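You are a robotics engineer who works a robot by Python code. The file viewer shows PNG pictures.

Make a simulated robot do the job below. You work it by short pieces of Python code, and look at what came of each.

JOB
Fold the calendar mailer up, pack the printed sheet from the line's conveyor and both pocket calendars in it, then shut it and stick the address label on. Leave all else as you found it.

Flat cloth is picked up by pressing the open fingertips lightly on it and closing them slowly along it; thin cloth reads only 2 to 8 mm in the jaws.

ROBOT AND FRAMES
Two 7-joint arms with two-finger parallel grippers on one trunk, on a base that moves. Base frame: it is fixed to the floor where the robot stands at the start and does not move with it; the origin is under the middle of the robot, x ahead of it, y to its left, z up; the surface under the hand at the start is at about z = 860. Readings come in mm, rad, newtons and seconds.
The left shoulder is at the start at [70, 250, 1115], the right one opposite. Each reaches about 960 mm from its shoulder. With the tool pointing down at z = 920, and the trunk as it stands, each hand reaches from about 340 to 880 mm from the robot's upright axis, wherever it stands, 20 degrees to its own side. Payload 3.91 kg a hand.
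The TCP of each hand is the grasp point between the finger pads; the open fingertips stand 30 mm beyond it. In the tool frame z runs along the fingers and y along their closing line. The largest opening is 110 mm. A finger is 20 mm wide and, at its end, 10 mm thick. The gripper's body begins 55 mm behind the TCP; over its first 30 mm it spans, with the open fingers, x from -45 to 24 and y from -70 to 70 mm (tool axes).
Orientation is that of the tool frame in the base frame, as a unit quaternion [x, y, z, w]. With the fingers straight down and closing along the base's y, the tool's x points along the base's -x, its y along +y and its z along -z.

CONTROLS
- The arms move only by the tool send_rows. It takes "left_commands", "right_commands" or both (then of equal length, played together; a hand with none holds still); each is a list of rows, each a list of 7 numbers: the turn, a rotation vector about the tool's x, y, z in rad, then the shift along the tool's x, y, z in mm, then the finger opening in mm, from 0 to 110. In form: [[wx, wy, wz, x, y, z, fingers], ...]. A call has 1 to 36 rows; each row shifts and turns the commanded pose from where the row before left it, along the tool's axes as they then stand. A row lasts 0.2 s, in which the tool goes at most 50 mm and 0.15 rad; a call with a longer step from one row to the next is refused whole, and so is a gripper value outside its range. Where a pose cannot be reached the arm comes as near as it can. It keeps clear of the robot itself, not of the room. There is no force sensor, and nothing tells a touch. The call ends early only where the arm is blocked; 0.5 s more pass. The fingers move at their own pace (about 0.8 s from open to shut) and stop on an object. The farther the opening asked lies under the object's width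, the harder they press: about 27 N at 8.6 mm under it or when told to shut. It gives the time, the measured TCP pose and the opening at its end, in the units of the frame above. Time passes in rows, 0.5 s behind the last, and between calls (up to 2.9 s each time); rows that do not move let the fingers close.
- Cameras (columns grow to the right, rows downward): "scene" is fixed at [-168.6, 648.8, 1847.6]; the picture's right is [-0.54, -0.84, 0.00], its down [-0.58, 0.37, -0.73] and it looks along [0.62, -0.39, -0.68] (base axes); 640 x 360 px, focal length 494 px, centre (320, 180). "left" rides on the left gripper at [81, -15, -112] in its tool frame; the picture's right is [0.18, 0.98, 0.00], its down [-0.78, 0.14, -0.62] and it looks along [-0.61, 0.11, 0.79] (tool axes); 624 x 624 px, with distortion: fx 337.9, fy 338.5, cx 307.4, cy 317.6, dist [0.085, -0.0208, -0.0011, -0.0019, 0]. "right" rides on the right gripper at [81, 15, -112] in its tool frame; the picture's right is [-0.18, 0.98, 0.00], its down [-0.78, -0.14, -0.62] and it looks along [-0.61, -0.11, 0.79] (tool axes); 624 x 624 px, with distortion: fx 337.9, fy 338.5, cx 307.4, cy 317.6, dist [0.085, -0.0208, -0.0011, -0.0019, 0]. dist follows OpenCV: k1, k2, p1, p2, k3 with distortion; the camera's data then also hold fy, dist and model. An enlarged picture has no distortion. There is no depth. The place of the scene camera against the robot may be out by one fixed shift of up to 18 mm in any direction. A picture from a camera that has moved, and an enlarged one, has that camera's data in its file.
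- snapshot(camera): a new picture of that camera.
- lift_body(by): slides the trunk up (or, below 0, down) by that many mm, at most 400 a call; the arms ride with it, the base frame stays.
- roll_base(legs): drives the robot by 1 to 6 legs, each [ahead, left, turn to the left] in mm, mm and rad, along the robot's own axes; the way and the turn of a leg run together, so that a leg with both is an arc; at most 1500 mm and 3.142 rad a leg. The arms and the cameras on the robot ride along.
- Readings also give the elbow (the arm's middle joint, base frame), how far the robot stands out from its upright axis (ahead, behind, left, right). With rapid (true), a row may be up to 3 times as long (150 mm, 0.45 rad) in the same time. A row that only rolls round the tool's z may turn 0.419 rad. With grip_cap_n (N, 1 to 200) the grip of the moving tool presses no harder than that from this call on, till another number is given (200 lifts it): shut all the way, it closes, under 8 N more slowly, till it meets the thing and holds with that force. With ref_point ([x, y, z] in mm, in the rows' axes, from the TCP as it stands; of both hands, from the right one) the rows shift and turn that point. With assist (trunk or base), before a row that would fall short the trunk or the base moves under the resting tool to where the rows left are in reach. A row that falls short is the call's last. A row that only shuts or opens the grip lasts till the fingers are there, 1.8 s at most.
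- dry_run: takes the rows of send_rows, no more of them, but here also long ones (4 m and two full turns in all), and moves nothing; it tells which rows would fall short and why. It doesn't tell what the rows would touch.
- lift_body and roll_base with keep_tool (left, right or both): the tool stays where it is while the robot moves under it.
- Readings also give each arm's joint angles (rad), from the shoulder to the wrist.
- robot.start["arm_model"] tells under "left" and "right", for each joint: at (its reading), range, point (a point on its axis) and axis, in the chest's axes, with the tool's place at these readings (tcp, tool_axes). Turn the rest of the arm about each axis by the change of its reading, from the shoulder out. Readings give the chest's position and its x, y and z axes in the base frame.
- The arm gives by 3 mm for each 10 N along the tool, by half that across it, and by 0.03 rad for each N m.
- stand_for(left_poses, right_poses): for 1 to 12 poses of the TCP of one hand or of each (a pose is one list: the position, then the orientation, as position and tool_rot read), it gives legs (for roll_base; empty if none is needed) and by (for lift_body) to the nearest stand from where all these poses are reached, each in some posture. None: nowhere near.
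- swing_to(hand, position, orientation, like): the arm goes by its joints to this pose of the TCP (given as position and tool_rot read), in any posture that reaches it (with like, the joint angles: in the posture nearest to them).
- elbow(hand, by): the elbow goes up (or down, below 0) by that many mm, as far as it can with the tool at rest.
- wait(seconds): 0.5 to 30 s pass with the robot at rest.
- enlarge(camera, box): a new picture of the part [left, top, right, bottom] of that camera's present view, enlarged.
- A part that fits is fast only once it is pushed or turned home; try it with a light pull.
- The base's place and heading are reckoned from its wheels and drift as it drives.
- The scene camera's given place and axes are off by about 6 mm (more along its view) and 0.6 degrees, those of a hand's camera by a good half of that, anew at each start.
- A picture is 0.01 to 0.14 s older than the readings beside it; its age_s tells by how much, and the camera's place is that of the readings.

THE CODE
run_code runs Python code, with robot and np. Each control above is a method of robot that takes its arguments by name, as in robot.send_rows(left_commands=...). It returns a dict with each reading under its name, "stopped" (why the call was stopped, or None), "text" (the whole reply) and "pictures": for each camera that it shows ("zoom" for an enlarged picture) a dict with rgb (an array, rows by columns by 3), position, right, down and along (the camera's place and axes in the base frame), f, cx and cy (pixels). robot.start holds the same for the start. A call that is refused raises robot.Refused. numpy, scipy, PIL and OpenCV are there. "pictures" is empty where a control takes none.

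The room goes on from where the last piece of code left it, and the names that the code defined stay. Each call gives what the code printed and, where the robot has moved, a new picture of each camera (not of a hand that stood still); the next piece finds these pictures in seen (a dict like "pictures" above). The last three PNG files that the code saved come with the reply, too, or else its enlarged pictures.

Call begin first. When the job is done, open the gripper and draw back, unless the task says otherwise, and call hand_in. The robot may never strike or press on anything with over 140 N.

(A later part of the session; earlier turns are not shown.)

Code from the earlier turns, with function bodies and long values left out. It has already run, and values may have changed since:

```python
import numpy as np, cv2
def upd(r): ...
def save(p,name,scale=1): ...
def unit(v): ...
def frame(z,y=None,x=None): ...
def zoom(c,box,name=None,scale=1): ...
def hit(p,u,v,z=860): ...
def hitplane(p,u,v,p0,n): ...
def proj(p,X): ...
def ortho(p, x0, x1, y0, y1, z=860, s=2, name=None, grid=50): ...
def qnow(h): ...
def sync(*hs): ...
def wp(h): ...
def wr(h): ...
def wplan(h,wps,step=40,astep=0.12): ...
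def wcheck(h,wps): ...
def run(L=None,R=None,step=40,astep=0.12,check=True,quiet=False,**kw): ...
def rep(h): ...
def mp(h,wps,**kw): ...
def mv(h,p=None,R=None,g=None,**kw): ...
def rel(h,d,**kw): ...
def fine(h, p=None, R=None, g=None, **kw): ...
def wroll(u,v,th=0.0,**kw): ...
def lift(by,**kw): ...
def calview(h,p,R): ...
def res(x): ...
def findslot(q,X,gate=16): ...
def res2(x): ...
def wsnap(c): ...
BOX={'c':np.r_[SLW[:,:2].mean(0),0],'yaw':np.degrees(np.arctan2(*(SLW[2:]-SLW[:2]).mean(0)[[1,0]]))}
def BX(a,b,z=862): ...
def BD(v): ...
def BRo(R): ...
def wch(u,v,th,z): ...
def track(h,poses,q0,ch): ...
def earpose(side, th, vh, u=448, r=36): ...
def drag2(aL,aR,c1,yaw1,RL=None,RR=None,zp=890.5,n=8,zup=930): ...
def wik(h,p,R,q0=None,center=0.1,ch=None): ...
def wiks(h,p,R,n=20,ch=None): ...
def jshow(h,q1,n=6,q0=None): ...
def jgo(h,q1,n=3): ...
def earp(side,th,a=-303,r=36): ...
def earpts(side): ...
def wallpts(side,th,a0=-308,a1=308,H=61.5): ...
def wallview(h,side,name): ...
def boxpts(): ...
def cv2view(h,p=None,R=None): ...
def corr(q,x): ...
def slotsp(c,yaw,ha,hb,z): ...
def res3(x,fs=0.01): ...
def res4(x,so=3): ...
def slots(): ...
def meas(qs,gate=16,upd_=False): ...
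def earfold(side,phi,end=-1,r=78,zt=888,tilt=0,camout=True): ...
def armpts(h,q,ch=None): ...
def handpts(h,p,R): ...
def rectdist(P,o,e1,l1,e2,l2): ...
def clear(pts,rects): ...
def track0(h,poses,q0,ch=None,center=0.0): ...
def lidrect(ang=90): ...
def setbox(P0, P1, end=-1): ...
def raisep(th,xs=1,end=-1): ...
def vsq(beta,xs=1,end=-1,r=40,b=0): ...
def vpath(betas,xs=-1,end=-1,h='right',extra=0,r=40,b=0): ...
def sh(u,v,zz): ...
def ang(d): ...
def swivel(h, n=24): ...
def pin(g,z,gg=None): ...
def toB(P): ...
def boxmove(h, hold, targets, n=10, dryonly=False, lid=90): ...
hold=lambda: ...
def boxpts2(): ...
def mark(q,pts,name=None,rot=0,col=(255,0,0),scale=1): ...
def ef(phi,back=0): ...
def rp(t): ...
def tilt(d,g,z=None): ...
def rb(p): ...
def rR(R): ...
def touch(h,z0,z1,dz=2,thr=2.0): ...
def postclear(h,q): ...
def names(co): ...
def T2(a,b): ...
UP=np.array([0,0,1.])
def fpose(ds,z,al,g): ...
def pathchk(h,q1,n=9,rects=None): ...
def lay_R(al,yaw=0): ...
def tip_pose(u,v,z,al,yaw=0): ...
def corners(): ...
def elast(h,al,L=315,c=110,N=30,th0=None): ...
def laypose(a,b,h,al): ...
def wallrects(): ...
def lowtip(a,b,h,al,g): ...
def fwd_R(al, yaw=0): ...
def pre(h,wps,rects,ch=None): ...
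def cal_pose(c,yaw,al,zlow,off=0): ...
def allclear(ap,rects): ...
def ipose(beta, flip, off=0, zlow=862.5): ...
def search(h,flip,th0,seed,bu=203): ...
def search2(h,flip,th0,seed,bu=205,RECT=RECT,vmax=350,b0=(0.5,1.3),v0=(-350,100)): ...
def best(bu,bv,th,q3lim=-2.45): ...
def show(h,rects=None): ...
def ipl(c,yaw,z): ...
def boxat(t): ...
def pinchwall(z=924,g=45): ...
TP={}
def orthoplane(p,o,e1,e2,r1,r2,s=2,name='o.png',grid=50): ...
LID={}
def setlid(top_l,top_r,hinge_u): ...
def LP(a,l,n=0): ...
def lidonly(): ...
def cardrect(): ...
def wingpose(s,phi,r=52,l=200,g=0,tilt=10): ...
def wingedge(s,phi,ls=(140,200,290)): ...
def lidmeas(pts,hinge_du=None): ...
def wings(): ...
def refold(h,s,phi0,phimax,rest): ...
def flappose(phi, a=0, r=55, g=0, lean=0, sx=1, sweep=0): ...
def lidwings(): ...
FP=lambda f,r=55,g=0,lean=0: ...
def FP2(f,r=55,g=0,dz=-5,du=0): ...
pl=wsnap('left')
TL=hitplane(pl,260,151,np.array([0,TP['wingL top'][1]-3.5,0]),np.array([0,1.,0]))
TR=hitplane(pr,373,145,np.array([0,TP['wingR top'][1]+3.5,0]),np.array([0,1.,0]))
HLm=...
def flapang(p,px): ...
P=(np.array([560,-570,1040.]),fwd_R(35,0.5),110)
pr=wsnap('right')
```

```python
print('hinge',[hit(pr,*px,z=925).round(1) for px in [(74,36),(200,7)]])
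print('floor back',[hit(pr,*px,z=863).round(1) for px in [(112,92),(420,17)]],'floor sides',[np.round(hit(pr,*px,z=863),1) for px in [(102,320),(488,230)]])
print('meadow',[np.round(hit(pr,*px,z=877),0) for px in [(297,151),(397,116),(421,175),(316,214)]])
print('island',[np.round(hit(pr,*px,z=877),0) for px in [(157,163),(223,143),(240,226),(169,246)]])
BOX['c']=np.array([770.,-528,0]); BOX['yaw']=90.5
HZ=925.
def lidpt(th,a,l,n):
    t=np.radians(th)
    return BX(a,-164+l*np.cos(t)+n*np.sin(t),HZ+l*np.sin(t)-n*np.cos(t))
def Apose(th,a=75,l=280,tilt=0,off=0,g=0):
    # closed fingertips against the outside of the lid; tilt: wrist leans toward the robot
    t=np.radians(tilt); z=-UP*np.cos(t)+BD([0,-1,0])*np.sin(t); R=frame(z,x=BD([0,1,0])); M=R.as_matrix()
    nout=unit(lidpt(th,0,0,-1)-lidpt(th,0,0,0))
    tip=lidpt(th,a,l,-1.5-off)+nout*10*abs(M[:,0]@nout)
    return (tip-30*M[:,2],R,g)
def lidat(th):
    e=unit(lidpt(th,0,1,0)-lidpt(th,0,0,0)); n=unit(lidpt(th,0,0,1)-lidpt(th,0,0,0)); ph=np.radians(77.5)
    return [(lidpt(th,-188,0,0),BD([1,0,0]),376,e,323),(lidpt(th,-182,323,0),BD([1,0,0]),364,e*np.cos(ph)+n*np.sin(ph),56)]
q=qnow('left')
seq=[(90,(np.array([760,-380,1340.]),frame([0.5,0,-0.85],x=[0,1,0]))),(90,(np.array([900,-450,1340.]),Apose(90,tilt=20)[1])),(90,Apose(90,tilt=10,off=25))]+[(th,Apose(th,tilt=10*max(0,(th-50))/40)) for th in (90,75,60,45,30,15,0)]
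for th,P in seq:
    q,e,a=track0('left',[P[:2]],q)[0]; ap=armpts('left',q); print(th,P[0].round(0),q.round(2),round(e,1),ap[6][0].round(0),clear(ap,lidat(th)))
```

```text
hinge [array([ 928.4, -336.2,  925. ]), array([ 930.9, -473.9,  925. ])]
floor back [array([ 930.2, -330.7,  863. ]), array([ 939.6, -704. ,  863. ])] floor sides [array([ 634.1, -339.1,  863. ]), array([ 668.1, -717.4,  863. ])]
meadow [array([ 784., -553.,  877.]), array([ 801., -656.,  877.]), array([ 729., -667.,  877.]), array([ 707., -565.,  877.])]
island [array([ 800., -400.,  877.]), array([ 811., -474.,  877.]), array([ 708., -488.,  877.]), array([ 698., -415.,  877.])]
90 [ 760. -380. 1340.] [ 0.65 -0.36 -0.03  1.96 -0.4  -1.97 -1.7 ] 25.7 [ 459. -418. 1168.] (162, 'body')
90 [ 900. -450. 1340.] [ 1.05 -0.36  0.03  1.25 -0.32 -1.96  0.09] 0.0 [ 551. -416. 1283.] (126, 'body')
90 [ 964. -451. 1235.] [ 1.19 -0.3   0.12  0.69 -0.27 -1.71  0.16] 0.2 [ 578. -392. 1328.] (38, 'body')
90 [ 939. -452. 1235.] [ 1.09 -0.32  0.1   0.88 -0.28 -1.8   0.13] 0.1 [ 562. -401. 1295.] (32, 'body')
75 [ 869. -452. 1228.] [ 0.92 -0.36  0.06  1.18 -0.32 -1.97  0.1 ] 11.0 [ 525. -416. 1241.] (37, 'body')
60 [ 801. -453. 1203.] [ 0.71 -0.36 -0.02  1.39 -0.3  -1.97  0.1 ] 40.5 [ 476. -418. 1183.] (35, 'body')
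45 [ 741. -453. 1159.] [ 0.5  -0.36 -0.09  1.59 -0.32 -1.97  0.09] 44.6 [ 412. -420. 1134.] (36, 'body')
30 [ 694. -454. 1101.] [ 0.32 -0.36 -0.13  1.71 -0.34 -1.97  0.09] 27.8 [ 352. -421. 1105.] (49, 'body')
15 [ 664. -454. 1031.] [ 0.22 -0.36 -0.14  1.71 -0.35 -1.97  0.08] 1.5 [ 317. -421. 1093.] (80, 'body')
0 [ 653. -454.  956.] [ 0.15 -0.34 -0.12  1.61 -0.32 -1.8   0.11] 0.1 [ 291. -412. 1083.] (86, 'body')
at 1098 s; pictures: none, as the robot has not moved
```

```python
BOX['c']=np.array([769.,-528,0]); BOX['yaw']=90.6
def Apose(th,a=75,l=280,tilt=20,off=0,g=0):
    t=np.radians(tilt); z=-UP*np.cos(t)+BD([0,-1,0])*np.sin(t); R=frame(z,x=BD([0,1,0])); M=R.as_matrix()
    nout=unit(lidpt(th,0,0,-1)-lidpt(th,0,0,0))
    extra=max(0,(323-l)*np.tan(np.radians(tilt-(90-th))))
    tip=lidpt(th,a,l,-1.5-off-extra)+nout*10*abs(M[:,0]@nout)
    return (tip-30*M[:,2],R,g)
mv('left',np.array([760,-280,1330.]),fwd_R(35,-10),0)
upd(robot.elbow(hand='left',by=220)); sync('left'); show('left',lidat(90))
q=qnow('left')
WA=[(np.array([800,-350,1350.]),frame([0.6,0,-0.8],x=[0,1,0]),0),(np.array([900,-440,1345.]),Apose(90,tilt=25)[1],0),(Apose(90,off=22)[0]+UP*85,Apose(90)[1],0),Apose(90,off=22)]
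seq=[(90,w) for w in WA]+[(th,Apose(th)) for th in (90,75,60,45,30,15,0)]
for th,P in seq:
    q,e,a=track0('left',[P[:2]],q)[0]; ap=armpts('left',q); print(th,P[0].round(0),q.round(2),round(e,1),ap[6][0].round(0),clear(ap,lidat(th)),clear(ap,cardrect()))
```

```text
left [ 759.8 -281.2 1331.4] err [-0.2 -1.2  1.4] aerr [ 0.001 -0.001 -0.001] gap 0.0 t 1099.1
left [ 1.79  1.06 -1.85  2.2   0.69 -0.98 -1.85] elb [ 420.   64. 1489.] (203, 'body') chest 1446
90 [ 800. -350. 1350.] [ 1.61  0.74 -1.48  1.9   1.05 -1.42 -0.39] 0.0 [ 521.  -21. 1462.] (172, 'body') (437, 'cam')
90 [ 900. -440. 1345.] [ 1.49  0.34 -1.26  1.33  1.08 -1.57  0.92] 0.0 [ 597. -160. 1425.] (128, 'body') (412, 'upper')
90 [ 970. -451. 1318.] [ 1.52  0.15 -1.27  0.88  1.12 -1.49  0.69] 0.0 [ 612. -235. 1432.] (114, 'body') (436, 'upper')
90 [ 970. -451. 1233.] [ 1.41  0.16 -1.31  0.88  1.07 -1.38  0.71] 0.1 [ 608. -232. 1388.] (31, 'body') (412, 'fore')
90 [ 948. -451. 1233.] [ 1.39  0.21 -1.31  1.02  1.06 -1.42  0.78] 0.0 [ 604. -210. 1382.] (26, 'body') (402, 'upper')
75 [ 864. -452. 1228.] [ 1.34  0.36 -1.32  1.41  1.03 -1.51  1.01] 0.0 [ 586. -153. 1365.] (37, 'body') (383, 'upper')
60 [ 792. -453. 1201.] [ 1.27  0.44 -1.35  1.68  0.99 -1.55  1.17] 0.1 [ 568. -121. 1343.] (44, 'body') (377, 'upper')
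45 [ 731. -453. 1159.] [ 1.19  0.49 -1.4   1.85  0.91 -1.55  1.3 ] 0.0 [ 550. -103. 1316.] (51, 'body') (374, 'upper')
30 [ 684. -454. 1101.] [ 1.09  0.52 -1.47  1.93  0.79 -1.52  1.4 ] 0.1 [ 531.  -95. 1285.] (61, 'body') (373, 'upper')
15 [ 653. -454. 1033.] [ 0.99  0.52 -1.55  1.92  0.66 -1.44  1.45] 0.0 [ 512.  -95. 1251.] (70, 'body') (374, 'upper')
0 [ 642. -454.  958.] [ 0.89  0.49 -1.61  1.81  0.54 -1.33  1.47] 0.0 [ 495. -104. 1220.] (79, 'body') (376, 'upper')
at 1101 s; pictures: scene, left
```

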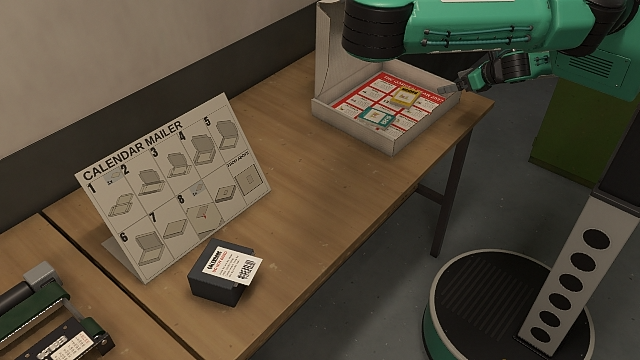

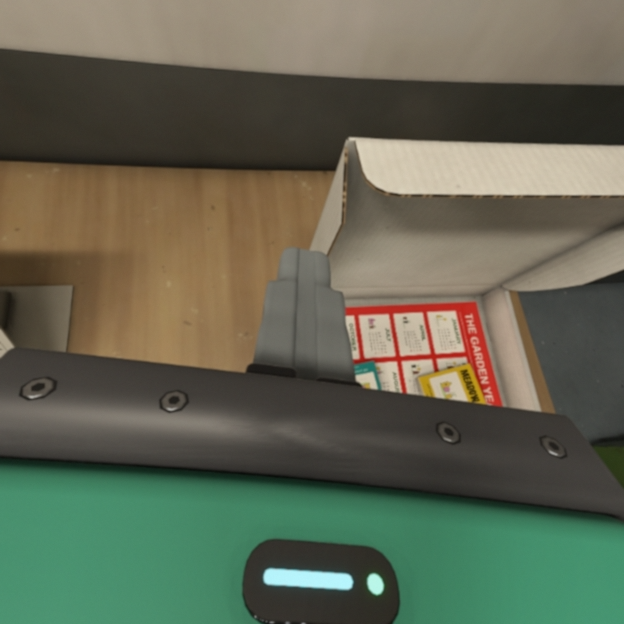

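```python
P=(np.array([505,-560,1010.]),fwd_R(12,0.6),110)
pre('right',[P],wallrects()); mp('right',[P])
mp('left',WA,step=30); show('left',lidat(90))
mp('left',[Apose(90)]+[Apose(th) for th in range(85,64,-5)],step=12); show('left',lidat(65))
pr=wsnap('right'); save(pr,'r.png')
```

```text
[ 0.05  0.42 -1.35  1.96 -1.22 -1.36 -1.6 ] 0.2 0.0 elb [ 244. -924. 1074.] (173, 'body') low 1002
right [ 502.5 -556.2 1008. ] err [-2.5  3.8 -2. ] aerr [-0.001  0.    -0.002] gap 109.9 t 1102.7
left [ 970.7 -452.1 1231.1] err [ 0.2 -1.2 -2.1] aerr [ 0.001  0.001 -0.002] gap 0.0 t 1110.2
left [ 1.39  0.16 -1.29  0.92  1.05 -1.39  0.73] elb [ 606. -226. 1389.] (32, 'body') chest 1452
left [ 813.  -452.5 1209.5] err [-1.   0.  -2.3] aerr [ 0.    -0.003 -0.002] gap 0.0 t 1113.9
left [ 1.27  0.42 -1.33  1.62  0.98 -1.55  1.13] elb [ 574. -130. 1350.] (44, 'body') chest 1453
at 1114 s; pictures: scene, right, left, r.png
```

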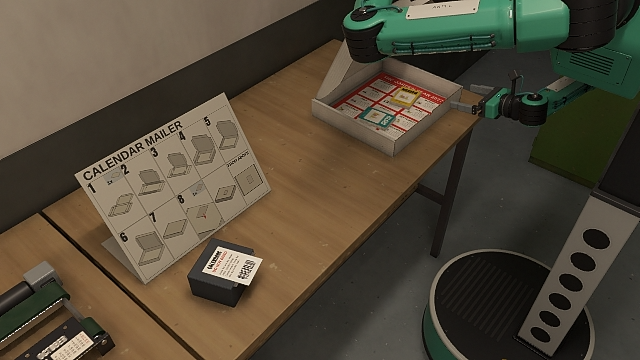

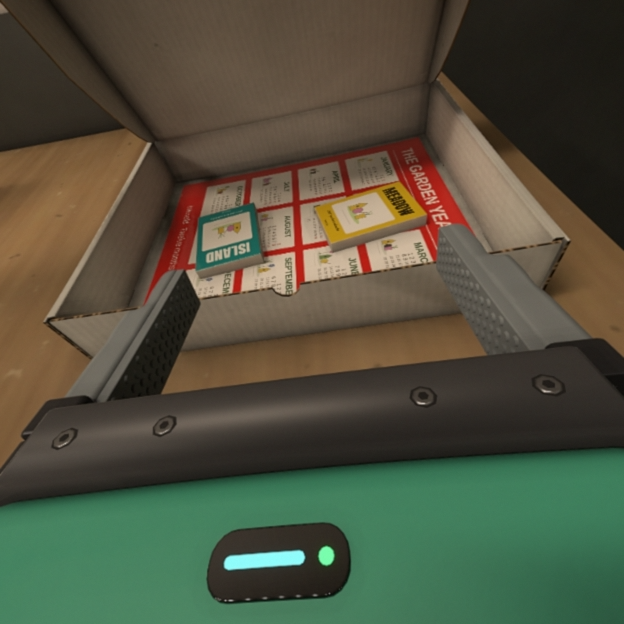

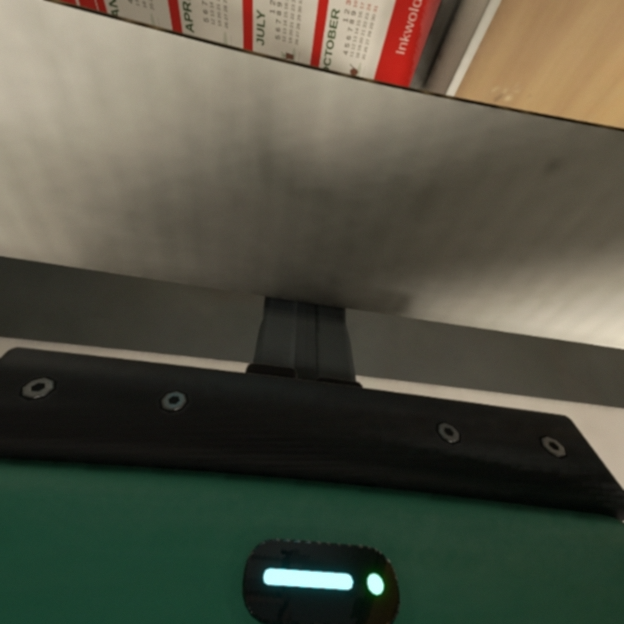

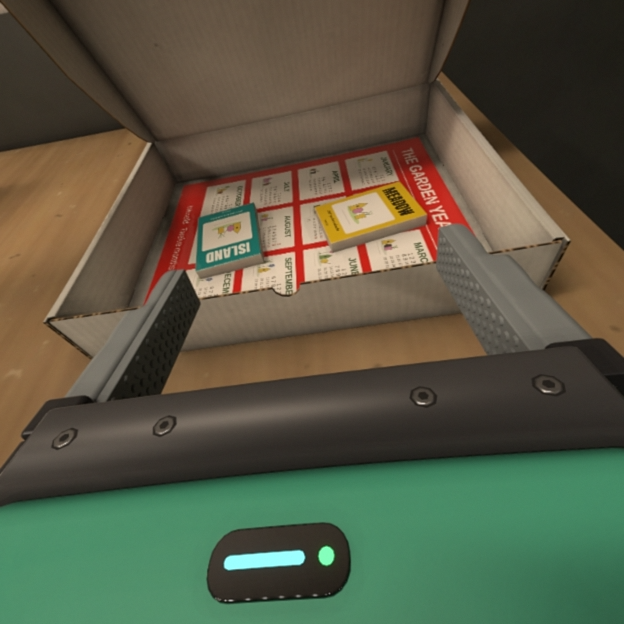

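```python
print('meadow',[np.round(hit(pr,*px,z=877),0) for px in [(314,204),(399,183),(428,214),(330,241)]])
mp('left',[Apose(th) for th in range(60,34,-5)],step=10); show('left',lidat(35))
zoom('right',[70,70,220,220],'z1.png'); zoom('right',[380,10,530,160],'z2.png')
```

```text
meadow [array([ 783., -550.,  877.]), array([ 795., -652.,  877.]), array([ 726., -669.,  877.]), array([ 708., -564.,  877.])]
left [ 697.6 -454.5 1119.5] err [-0.6 -0.7 -2.2] aerr [ 0.    -0.001 -0.002] gap 0.0 t 1117.9
left [ 1.11  0.51 -1.44  1.92  0.81 -1.54  1.37] elb [ 537.  -96. 1296.] (60, 'body') chest 1452
at 1119 s; pictures: scene, left, z1.png, z2.png
```

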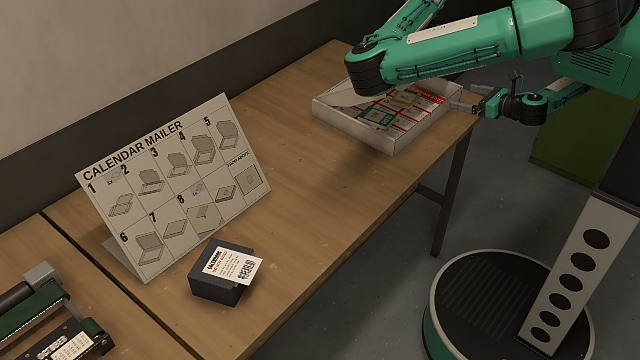

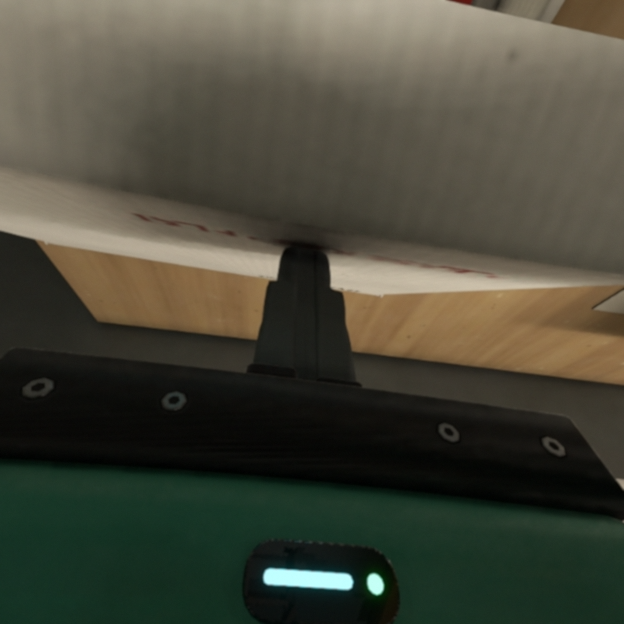

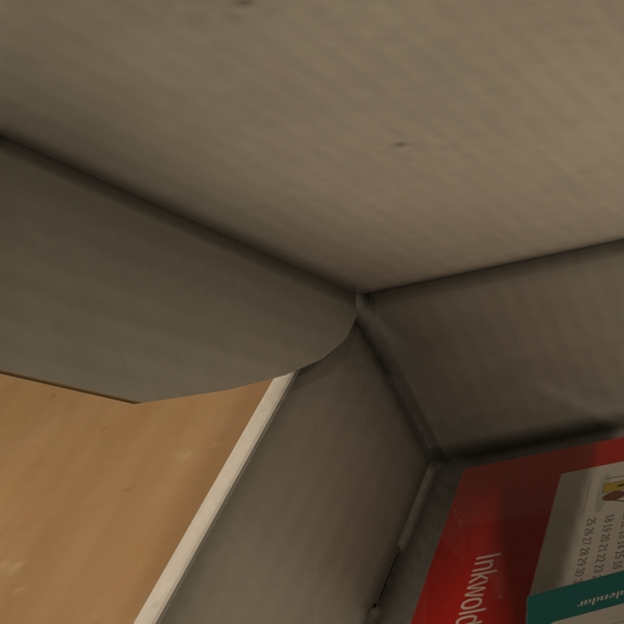

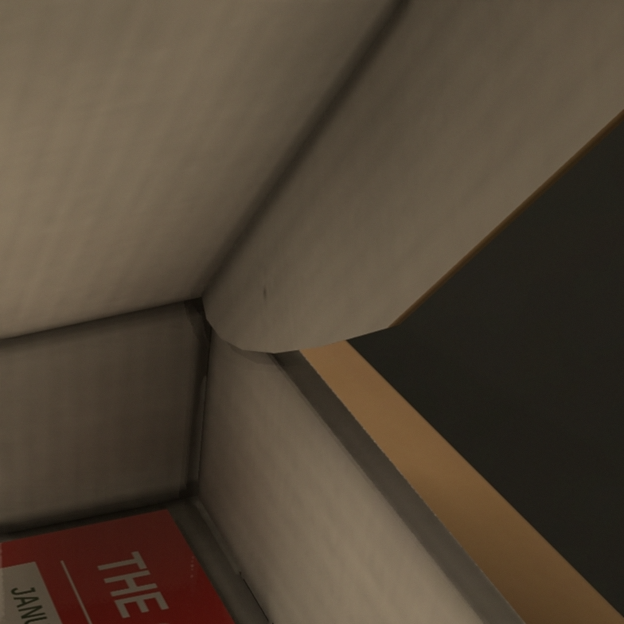

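```python
mp('left',[Apose(th) for th in (31,27,24,21,18,16,14)],step=7); show('left',lidat(14))
pr=wsnap('right'); pl=wsnap('left')
def flapedge(th,phi,a):
    e=unit(lidpt(th,0,1,0)-lidpt(th,0,0,0)); n=unit(lidpt(th,0,0,1)-lidpt(th,0,0,0)); ph=np.radians(phi)
    return lidpt(th,a,323,0)+(e*np.cos(ph)+n*np.sin(ph))*56
def marks(th,phi): return [flapedge(th,phi,a) for a in (-150,-75,0,75,150)]+[lidpt(th,a,323,0) for a in (-188,0,188)]+[BX(a,164,923.5) for a in (-198,-100,-30,30,100,198)]
mark(pr,marks(14,77.5),'m1.png'); mark(pl,marks(14,77.5),'m2.png')
```

```text
left [ 651.2 -454.4 1026.8] err [-0.8 -0.2 -1. ] aerr [ 0.001  0.001 -0.002] gap 0.0 t 1124.0
left [ 0.96  0.52 -1.54  1.92  0.62 -1.45  1.45] elb [ 505.  -95. 1246.] (71, 'body') chest 1451
at 1124 s; pictures: scene, left, m1.png, m2.png
```

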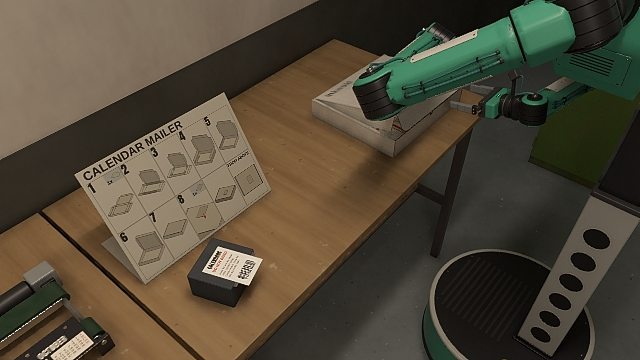

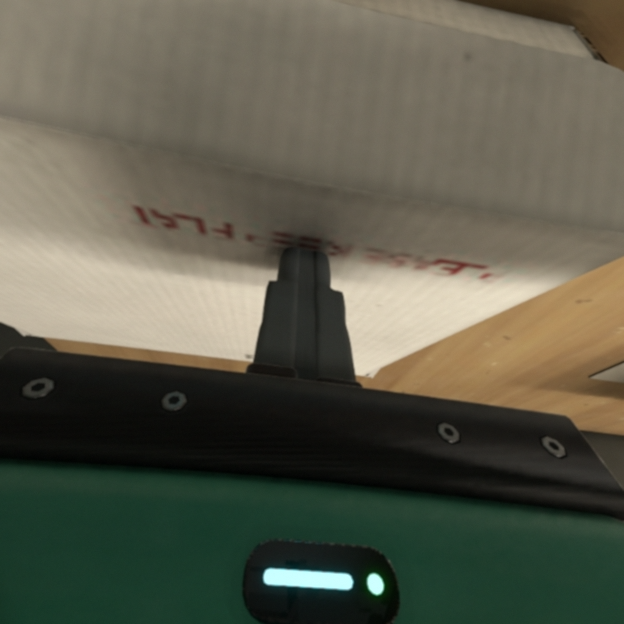

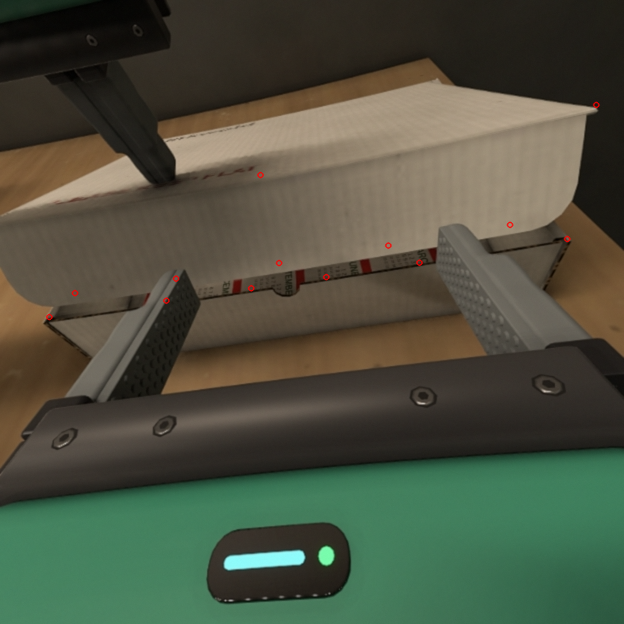

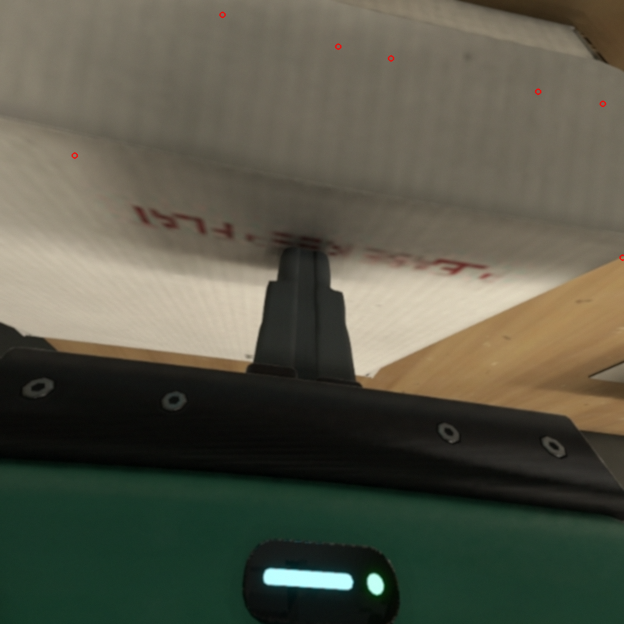

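```python
def edge3d(p1,px1,p2,px2s):
    c=p1['position']; A=hit(p1,*px1[0],z=800); Bq=hit(p1,*px1[1],z=800); n=unit(np.cross(A-c,Bq-c))
    return [np.round(toB(hitplane(p2,*px,c,n)),1) for px in px2s]
z1=zoom('right',[200,130,440,370],'z1.png')
print('flap edge',edge3d(pr,[(220,283),(420,250)],pl,[(360,5),(480,34),(580,57)]))
print('crease',edge3d(pr,[(230,187),(450,146)],pl,[(60,128),(300,180),(500,217)]))
print('wall top',[np.round(toB(hit(pr,*px,z=923.5)),1) for px in [(210,296),(330,278),(425,263)]])
```

```text
flap edge [array([ 79.4, 185.3, 951.7]), array([120.7, 185.3, 951.2]), array([157.5, 185. , 950.5])]
crease [array([  -1.1,  156.9, 1002.4]), array([  68. ,  157.7, 1003.4]), array([ 135.2,  158.2, 1004.2])]
wall top [array([ 63. , 166.5, 923.5]), array([-33.1, 166.2, 923.5]), array([-103.8,  165.9,  923.5])]
at 1124 s; pictures: z1.png
```

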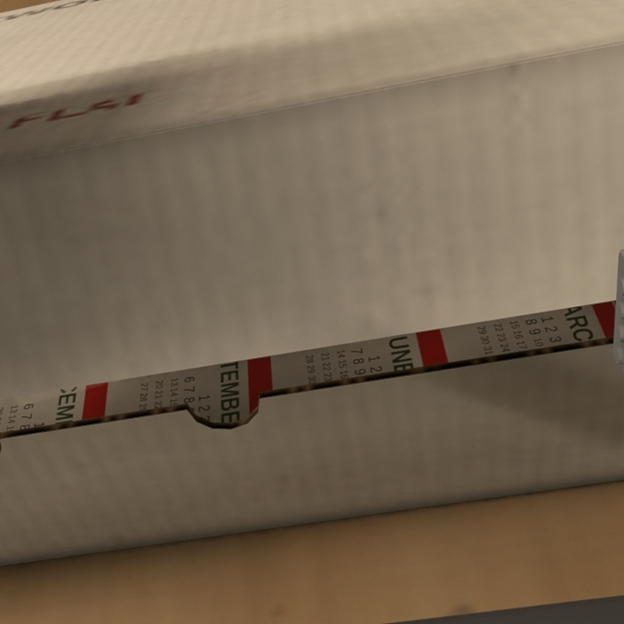

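```python
def Bpose(b,z=938,a=-45,pitch=2):
    R=fwd_R(pitch,BOX['yaw']-90); return (BX(a,b,z)-30*R.as_matrix()[:,2],R,0)
wps=[Bpose(225,950),Bpose(196)]
pre('right',wps+[Bpose(160)],wallrects())
mp('right',wps,step=20); P=Bpose(196); fine('right',P[0],P[1],0)
mp('left',[Apose(12.4)],step=6); P=Apose(11.0); fine('left',P[0],P[1],0)
pr=wsnap('right'); pl=wsnap('left')
zoom('right',[190,130,430,370],'z1.png')
```

```text
[ 0.07  0.42 -1.39  1.69 -1.44 -1.36 -1.29] 0.0 0.0 elb [ 251. -920. 1078.] (146, 'body') low 910
   [ 0.11  0.4  -1.37  1.62 -1.42 -1.32 -1.26] 0.0 0.0 elb [ 267. -913. 1077.] (117, 'body') low 898
   [ 0.16  0.38 -1.34  1.58 -1.38 -1.27 -1.25] 0.0 0.0 elb [ 286. -907. 1078.] (81, 'body') low 898
right [ 541.3 -572.   936.7] err [-2.2  3.4 -2.3] aerr [ 0.001 -0.001 -0.003] gap 0.0 t 1125.7
right [ 545.1 -576.1  939. ] err [ 1.6 -0.7 -0. ] aerr [ 0.001 -0.001 -0.003] gap 0.0 t 1127.1
left [ 649.1 -453.3 1018.4] err [-0.9  0.9 -1.6] aerr [ 0.001  0.001 -0.002] gap 0.0 t 1127.9
left [ 648.2 -454.3 1013.2] err [-0.2 -0.   0.1] aerr [0.    0.001 0.   ] gap 0.0 t 1128.9
at 1129 s; pictures: scene, right, left, z1.png
```

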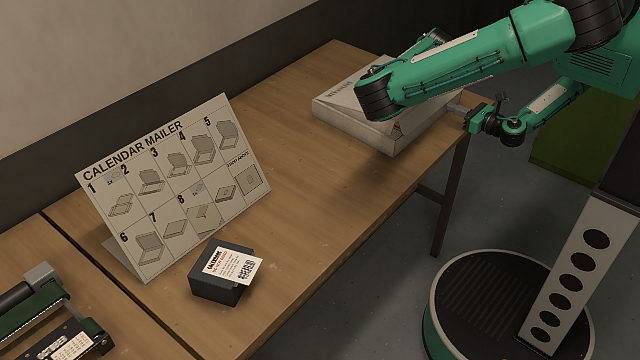

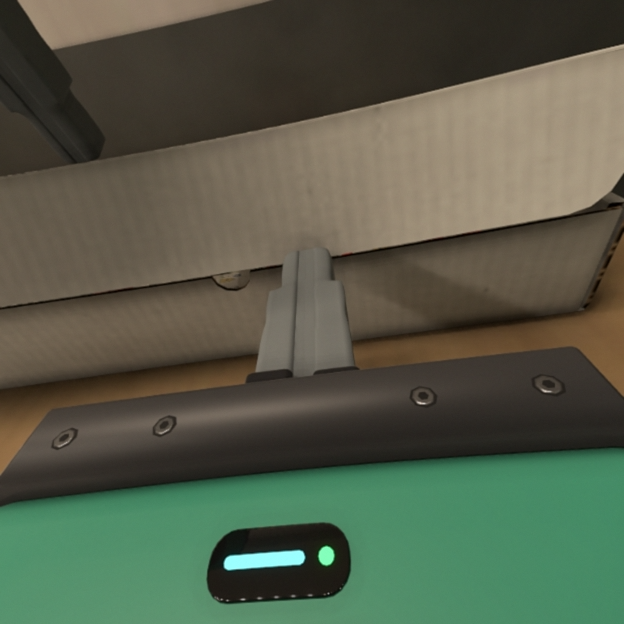

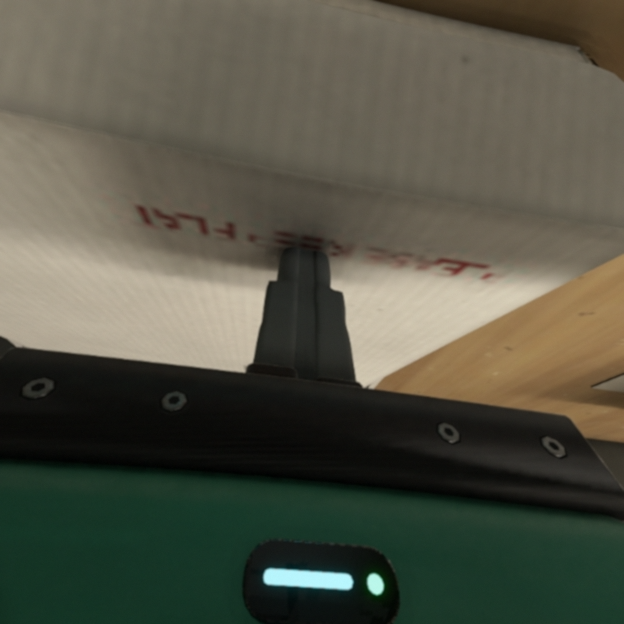

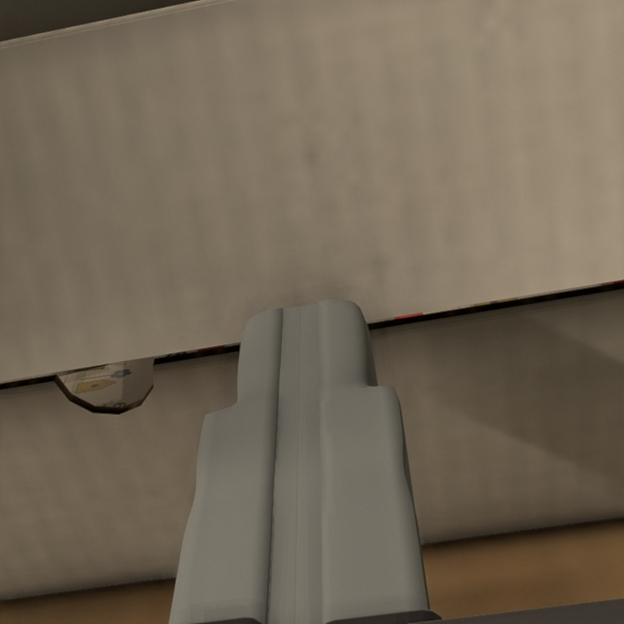

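```python
def notch(p,px): return np.round(toB(hit(p,*px,z=923.5)),1)
print('wall before',notch(pr,(450,240)),notch(pr,(100,294)))
mp('right',[Bpose(172)],step=4)
pa=wsnap('right'); save(pa,'a.png')
mp('right',[Bpose(163)],step=3); P=Bpose(160.5); fine('right',P[0],P[1],0)
pr=wsnap('right'); pl=wsnap('left'); save(pl,'l.png')
zoom('right',[190,130,430,370],'z1.png')
```

```text
wall before [-116.5  167.5  923.5] [ 77.6 167.2 923.5]
right [ 566.7 -574.6  939.2] err [-0.8  0.5  0.2] aerr [ 0.     0.001 -0.001] gap 0.0 t 1130.4
right [ 575.3 -575.8  940.1] err [-1.2 -0.8  1.1] aerr [ 0.     0.002 -0.001] gap 0.0 t 1131.7
right [ 578.8 -575.5  938.1] err [-0.2 -0.5 -0.9] aerr [ 0.001 -0.001  0.   ] gap 0.0 t 1132.8
at 1133 s; pictures: scene, right, a.png, l.png, z1.png
```

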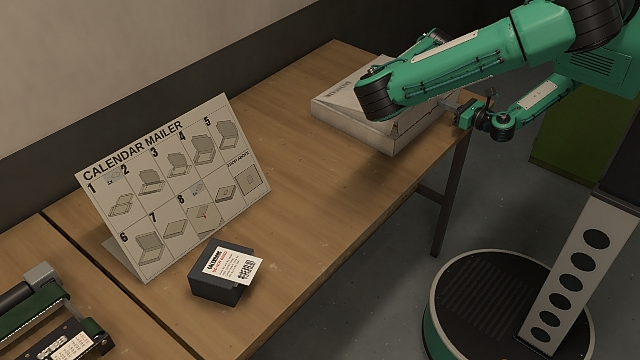

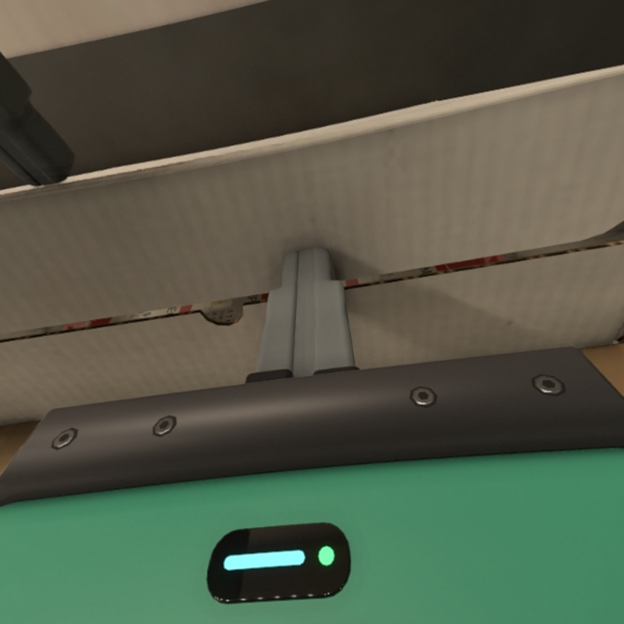

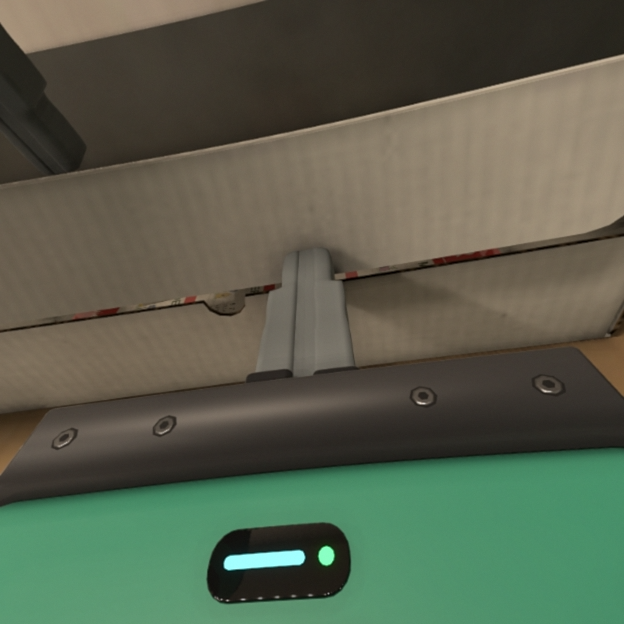

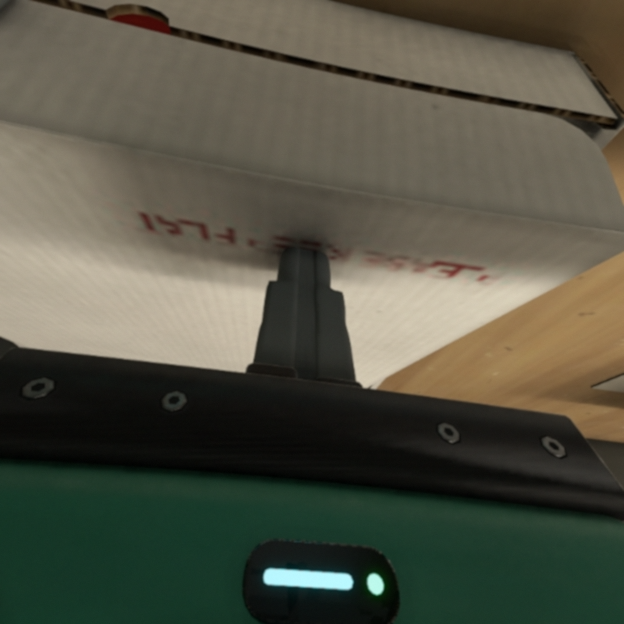

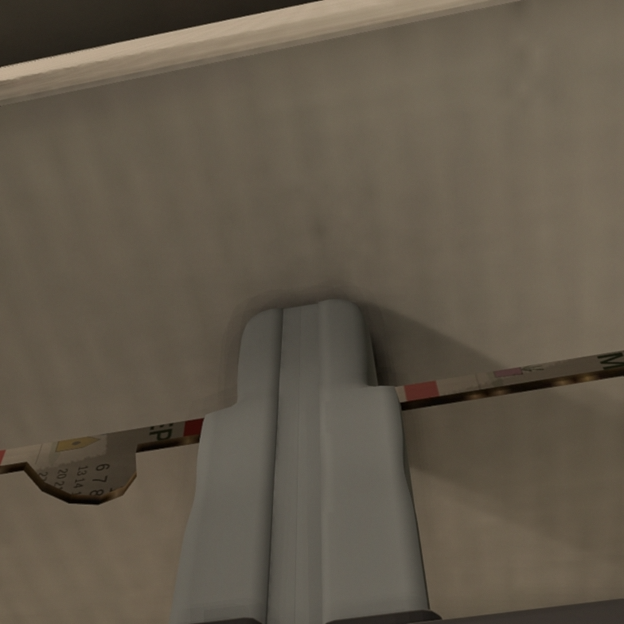

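```python
zl=zoom('left',[90,0,330,120],'z2.png')
def zp(box,x,y,n=624): 
    s=max(box[2]-box[0],box[3]-box[1])/n; return (box[0]+x*s,box[1]+y*s)
bx=[190,130,430,370]
print('flap edge',edge3d(pr,[zp(bx,20,446),zp(bx,600,354)],pl,[(60,5),(250,54),(450,100)]))
print('wall top outer',edge3d(pr,[zp(bx,150,449),zp(bx,600,380)],pl,[(230,43),(400,81),(560,110)]))
print('wall by z',notch(pr,zp(bx,150,449)),notch(pr,zp(bx,600,380)),notch(pl,(230,43)),notch(pl,(560,110)))
```

```text
flap edge [array([-24.3, 163.2, 929.5]), array([ 41.7, 163.7, 929.1]), array([123.9, 163.5, 928.1])]
wall top outer [array([ 33.3, 163.4, 924.2]), array([102. , 164.8, 924.6]), array([170.9, 166.4, 925.3])]
wall by z [-11.3 162.  923.5] [-93.9 161.2 923.5] [ 33.2 163.1 923.5] [172.2 165.7 923.5]
at 1133 s; pictures: z2.png
```

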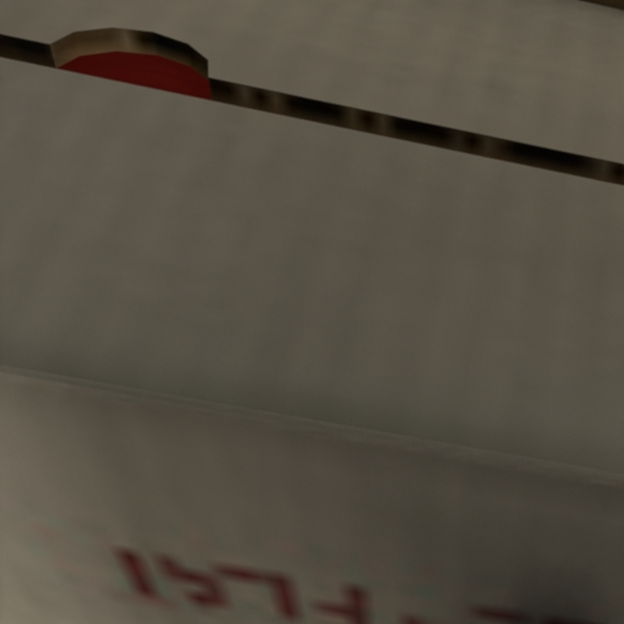

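```python
mp('right',[Bpose(190)],step=8)
P=Apose(12.4); mv('left',P[0],P[1],0)
mp('right',[Bpose(190,a=40)],step=20); P=Bpose(178,z=939,a=40); fine('right',P[0],P[1],0)
N=12
Lw=[]; Rw=[]
for k in range(1,N+1):
    t=k/N; P=Apose(12.4+(10.4-12.4)*t); Lw.append((P[0]+BD([0,1,0])*1.5*t,P[1],0)); Rw.append(Bpose(178+(155-178)*t,z=939,a=40))
run(L=Lw,R=Rw)
pr=wsnap('right'); pl=wsnap('left')
zoom('right',[190,130,430,370],'z1.png'); zoom('left',[300,0,620,320],'z2.png')
```

```text
right [ 550.1 -575.4  938.9] err [ 0.6 -0.  -0.1] aerr [ 0.001 -0.001 -0.003] gap 0.0 t 1133.8
left [ 650.4 -454.1 1019.6] err [ 0.5  0.2 -0.4] aerr [0.    0.001 0.   ] gap 0.0 t 1134.8
right [ 549.9 -489.2  938.9] err [ 1.3  1.1 -0.1] aerr [-0.    -0.    -0.004] gap 0.0 t 1136.3
right [ 562.1 -491.3  941.9] err [ 1.5 -1.1  1.9] aerr [0.    0.001 0.004] gap 0.0 t 1137.7
left [ 645.7 -453.7 1011. ] err [-0.5  0.6  0.8] aerr [ 0.    -0.001 -0.002] gap 0.0 t 1140.6
right [ 583.1 -491.3  941.6] err [-0.5 -1.4  1.6] aerr [0.001 0.004 0.007] gap 0.0 t 1140.6
at 1141 s; pictures: scene, right, z1.png, z2.png
```

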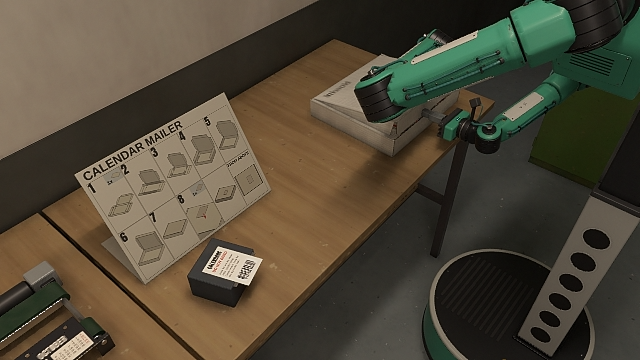

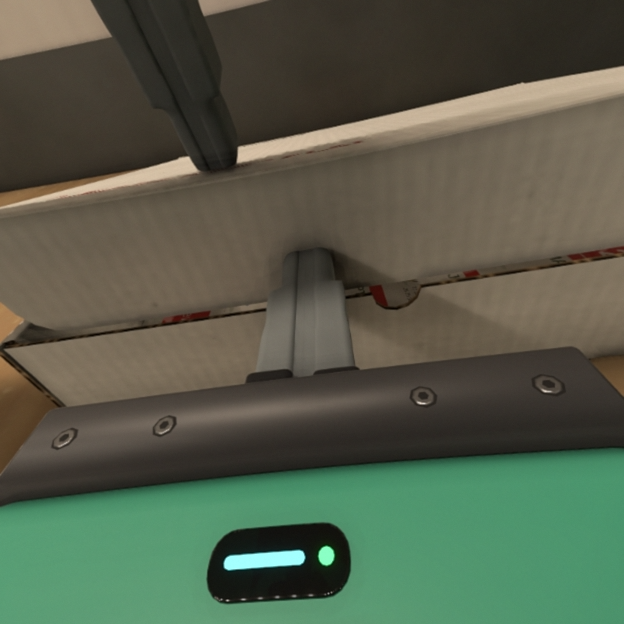

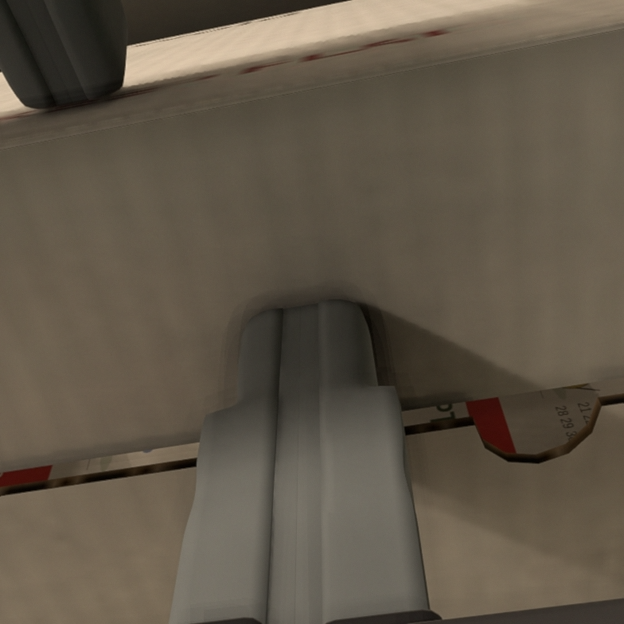

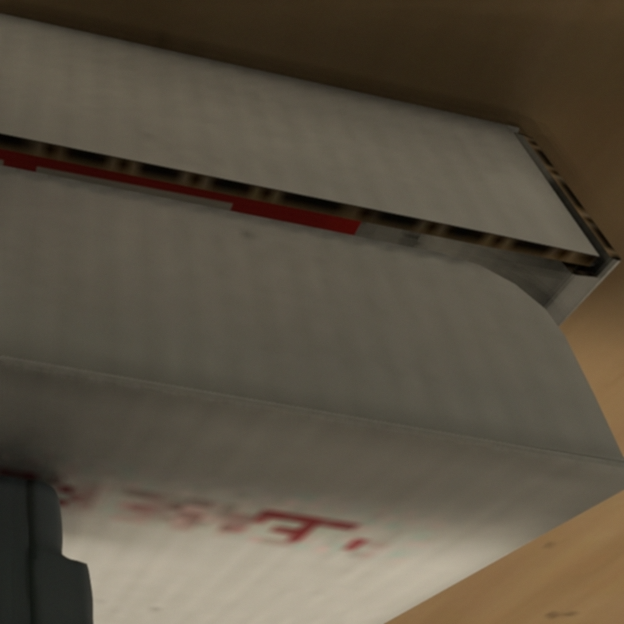

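```python
def Ap2(th,db=1.5):
    P=Apose(th); return (P[0]+BD([0,1,0])*db,P[1],0)
mp('left',[Ap2(th) for th in (9.8,9.2,8.7,8.2)],step=3)
zoom('left',[300,0,620,320],'z2.png')
mp('right',[Bpose(158,z=939,a=40),Bpose(164,z=939,a=40),Bpose(200,z=945,a=40)],step=4)
zoom('right',[190,130,430,370],'z1.png')
```

```text
left [ 645.1 -453.4 1000. ] err [0.9 0.9 0.7] aerr [ 0.005  0.002 -0.001] gap 0.0 t 1142.3
right [ 538.5 -490.9  948.7] err [-0.1 -0.5  2.7] aerr [0.    0.001 0.007] gap 0.0 t 1145.2
at 1145 s; pictures: scene, right, left, z2.png, z1.png
```

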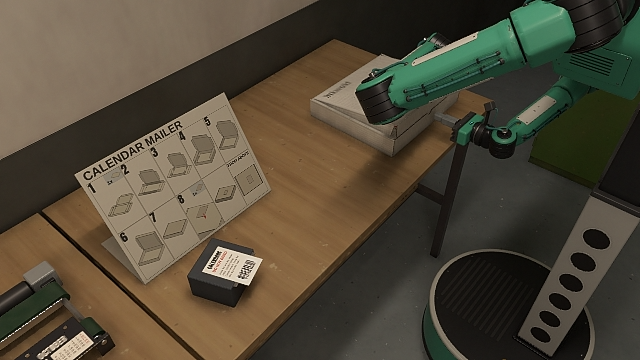

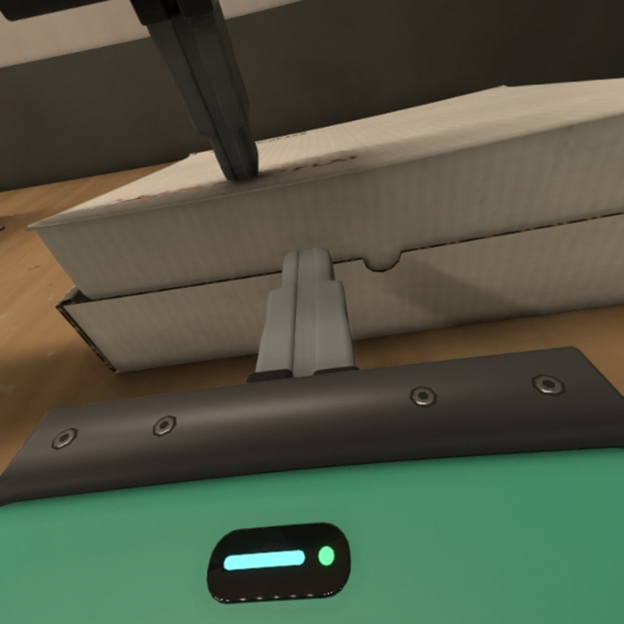

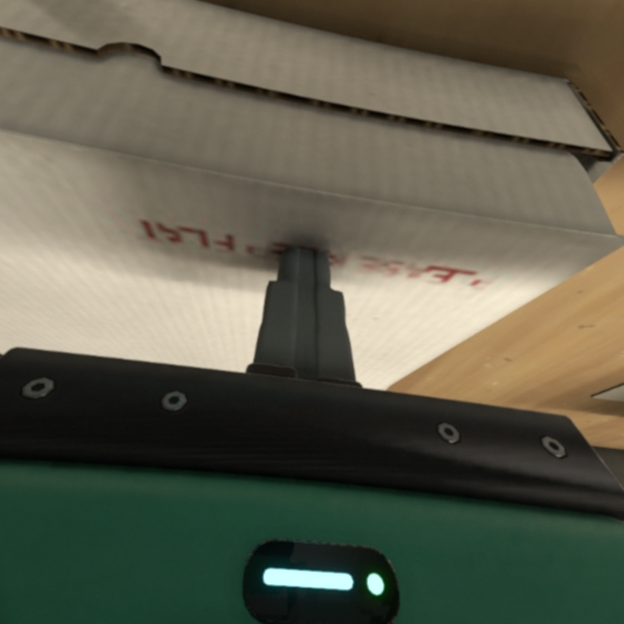

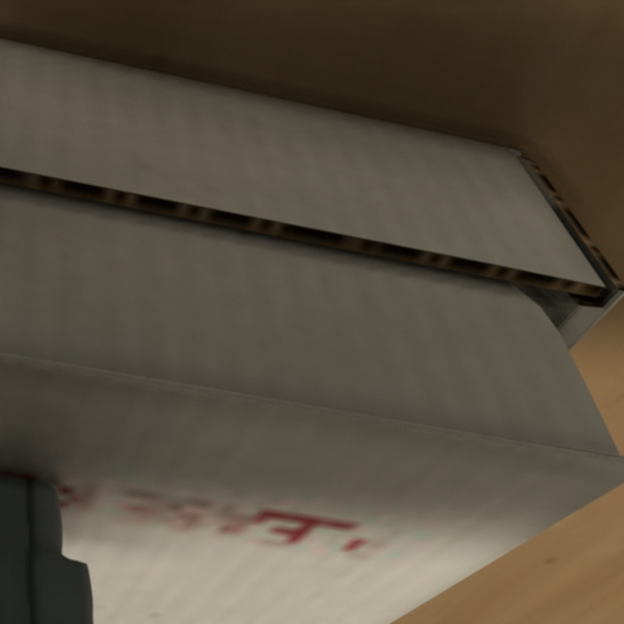

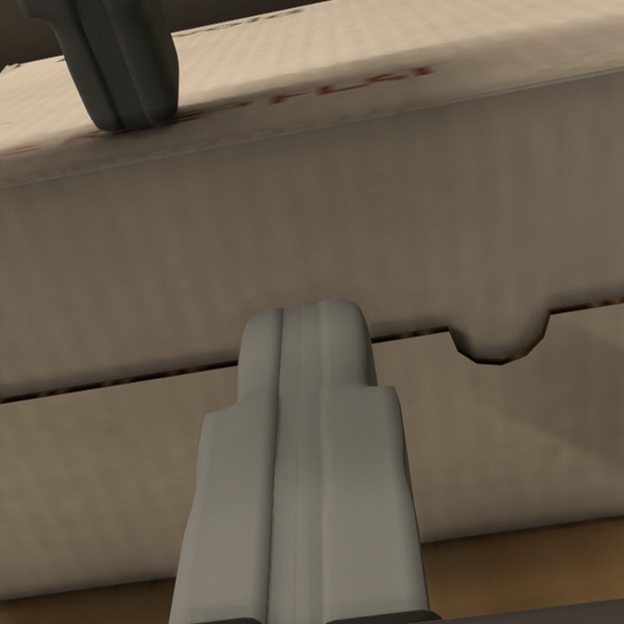

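```python
mv('right',np.array([500,-580,985.]),fwd_R(8,0),110)
mp('left',[Ap2(th) for th in (7,6,5,4,3,2,1.2)],step=3)
pr=wsnap('right'); save(pr,'r.png')
```

```text
right [ 500.7 -581.4  989.3] err [ 0.7 -1.4  4.3] aerr [-0.004  0.003  0.011] gap 109.8 t 1146.3
left [ 641.2 -454.2  962.7] err [ 0.5  0.2 -1.5] aerr [ 0.005  0.004 -0.001] gap 0.0 t 1149.7
at 1150 s; pictures: scene, right, left, r.png
```

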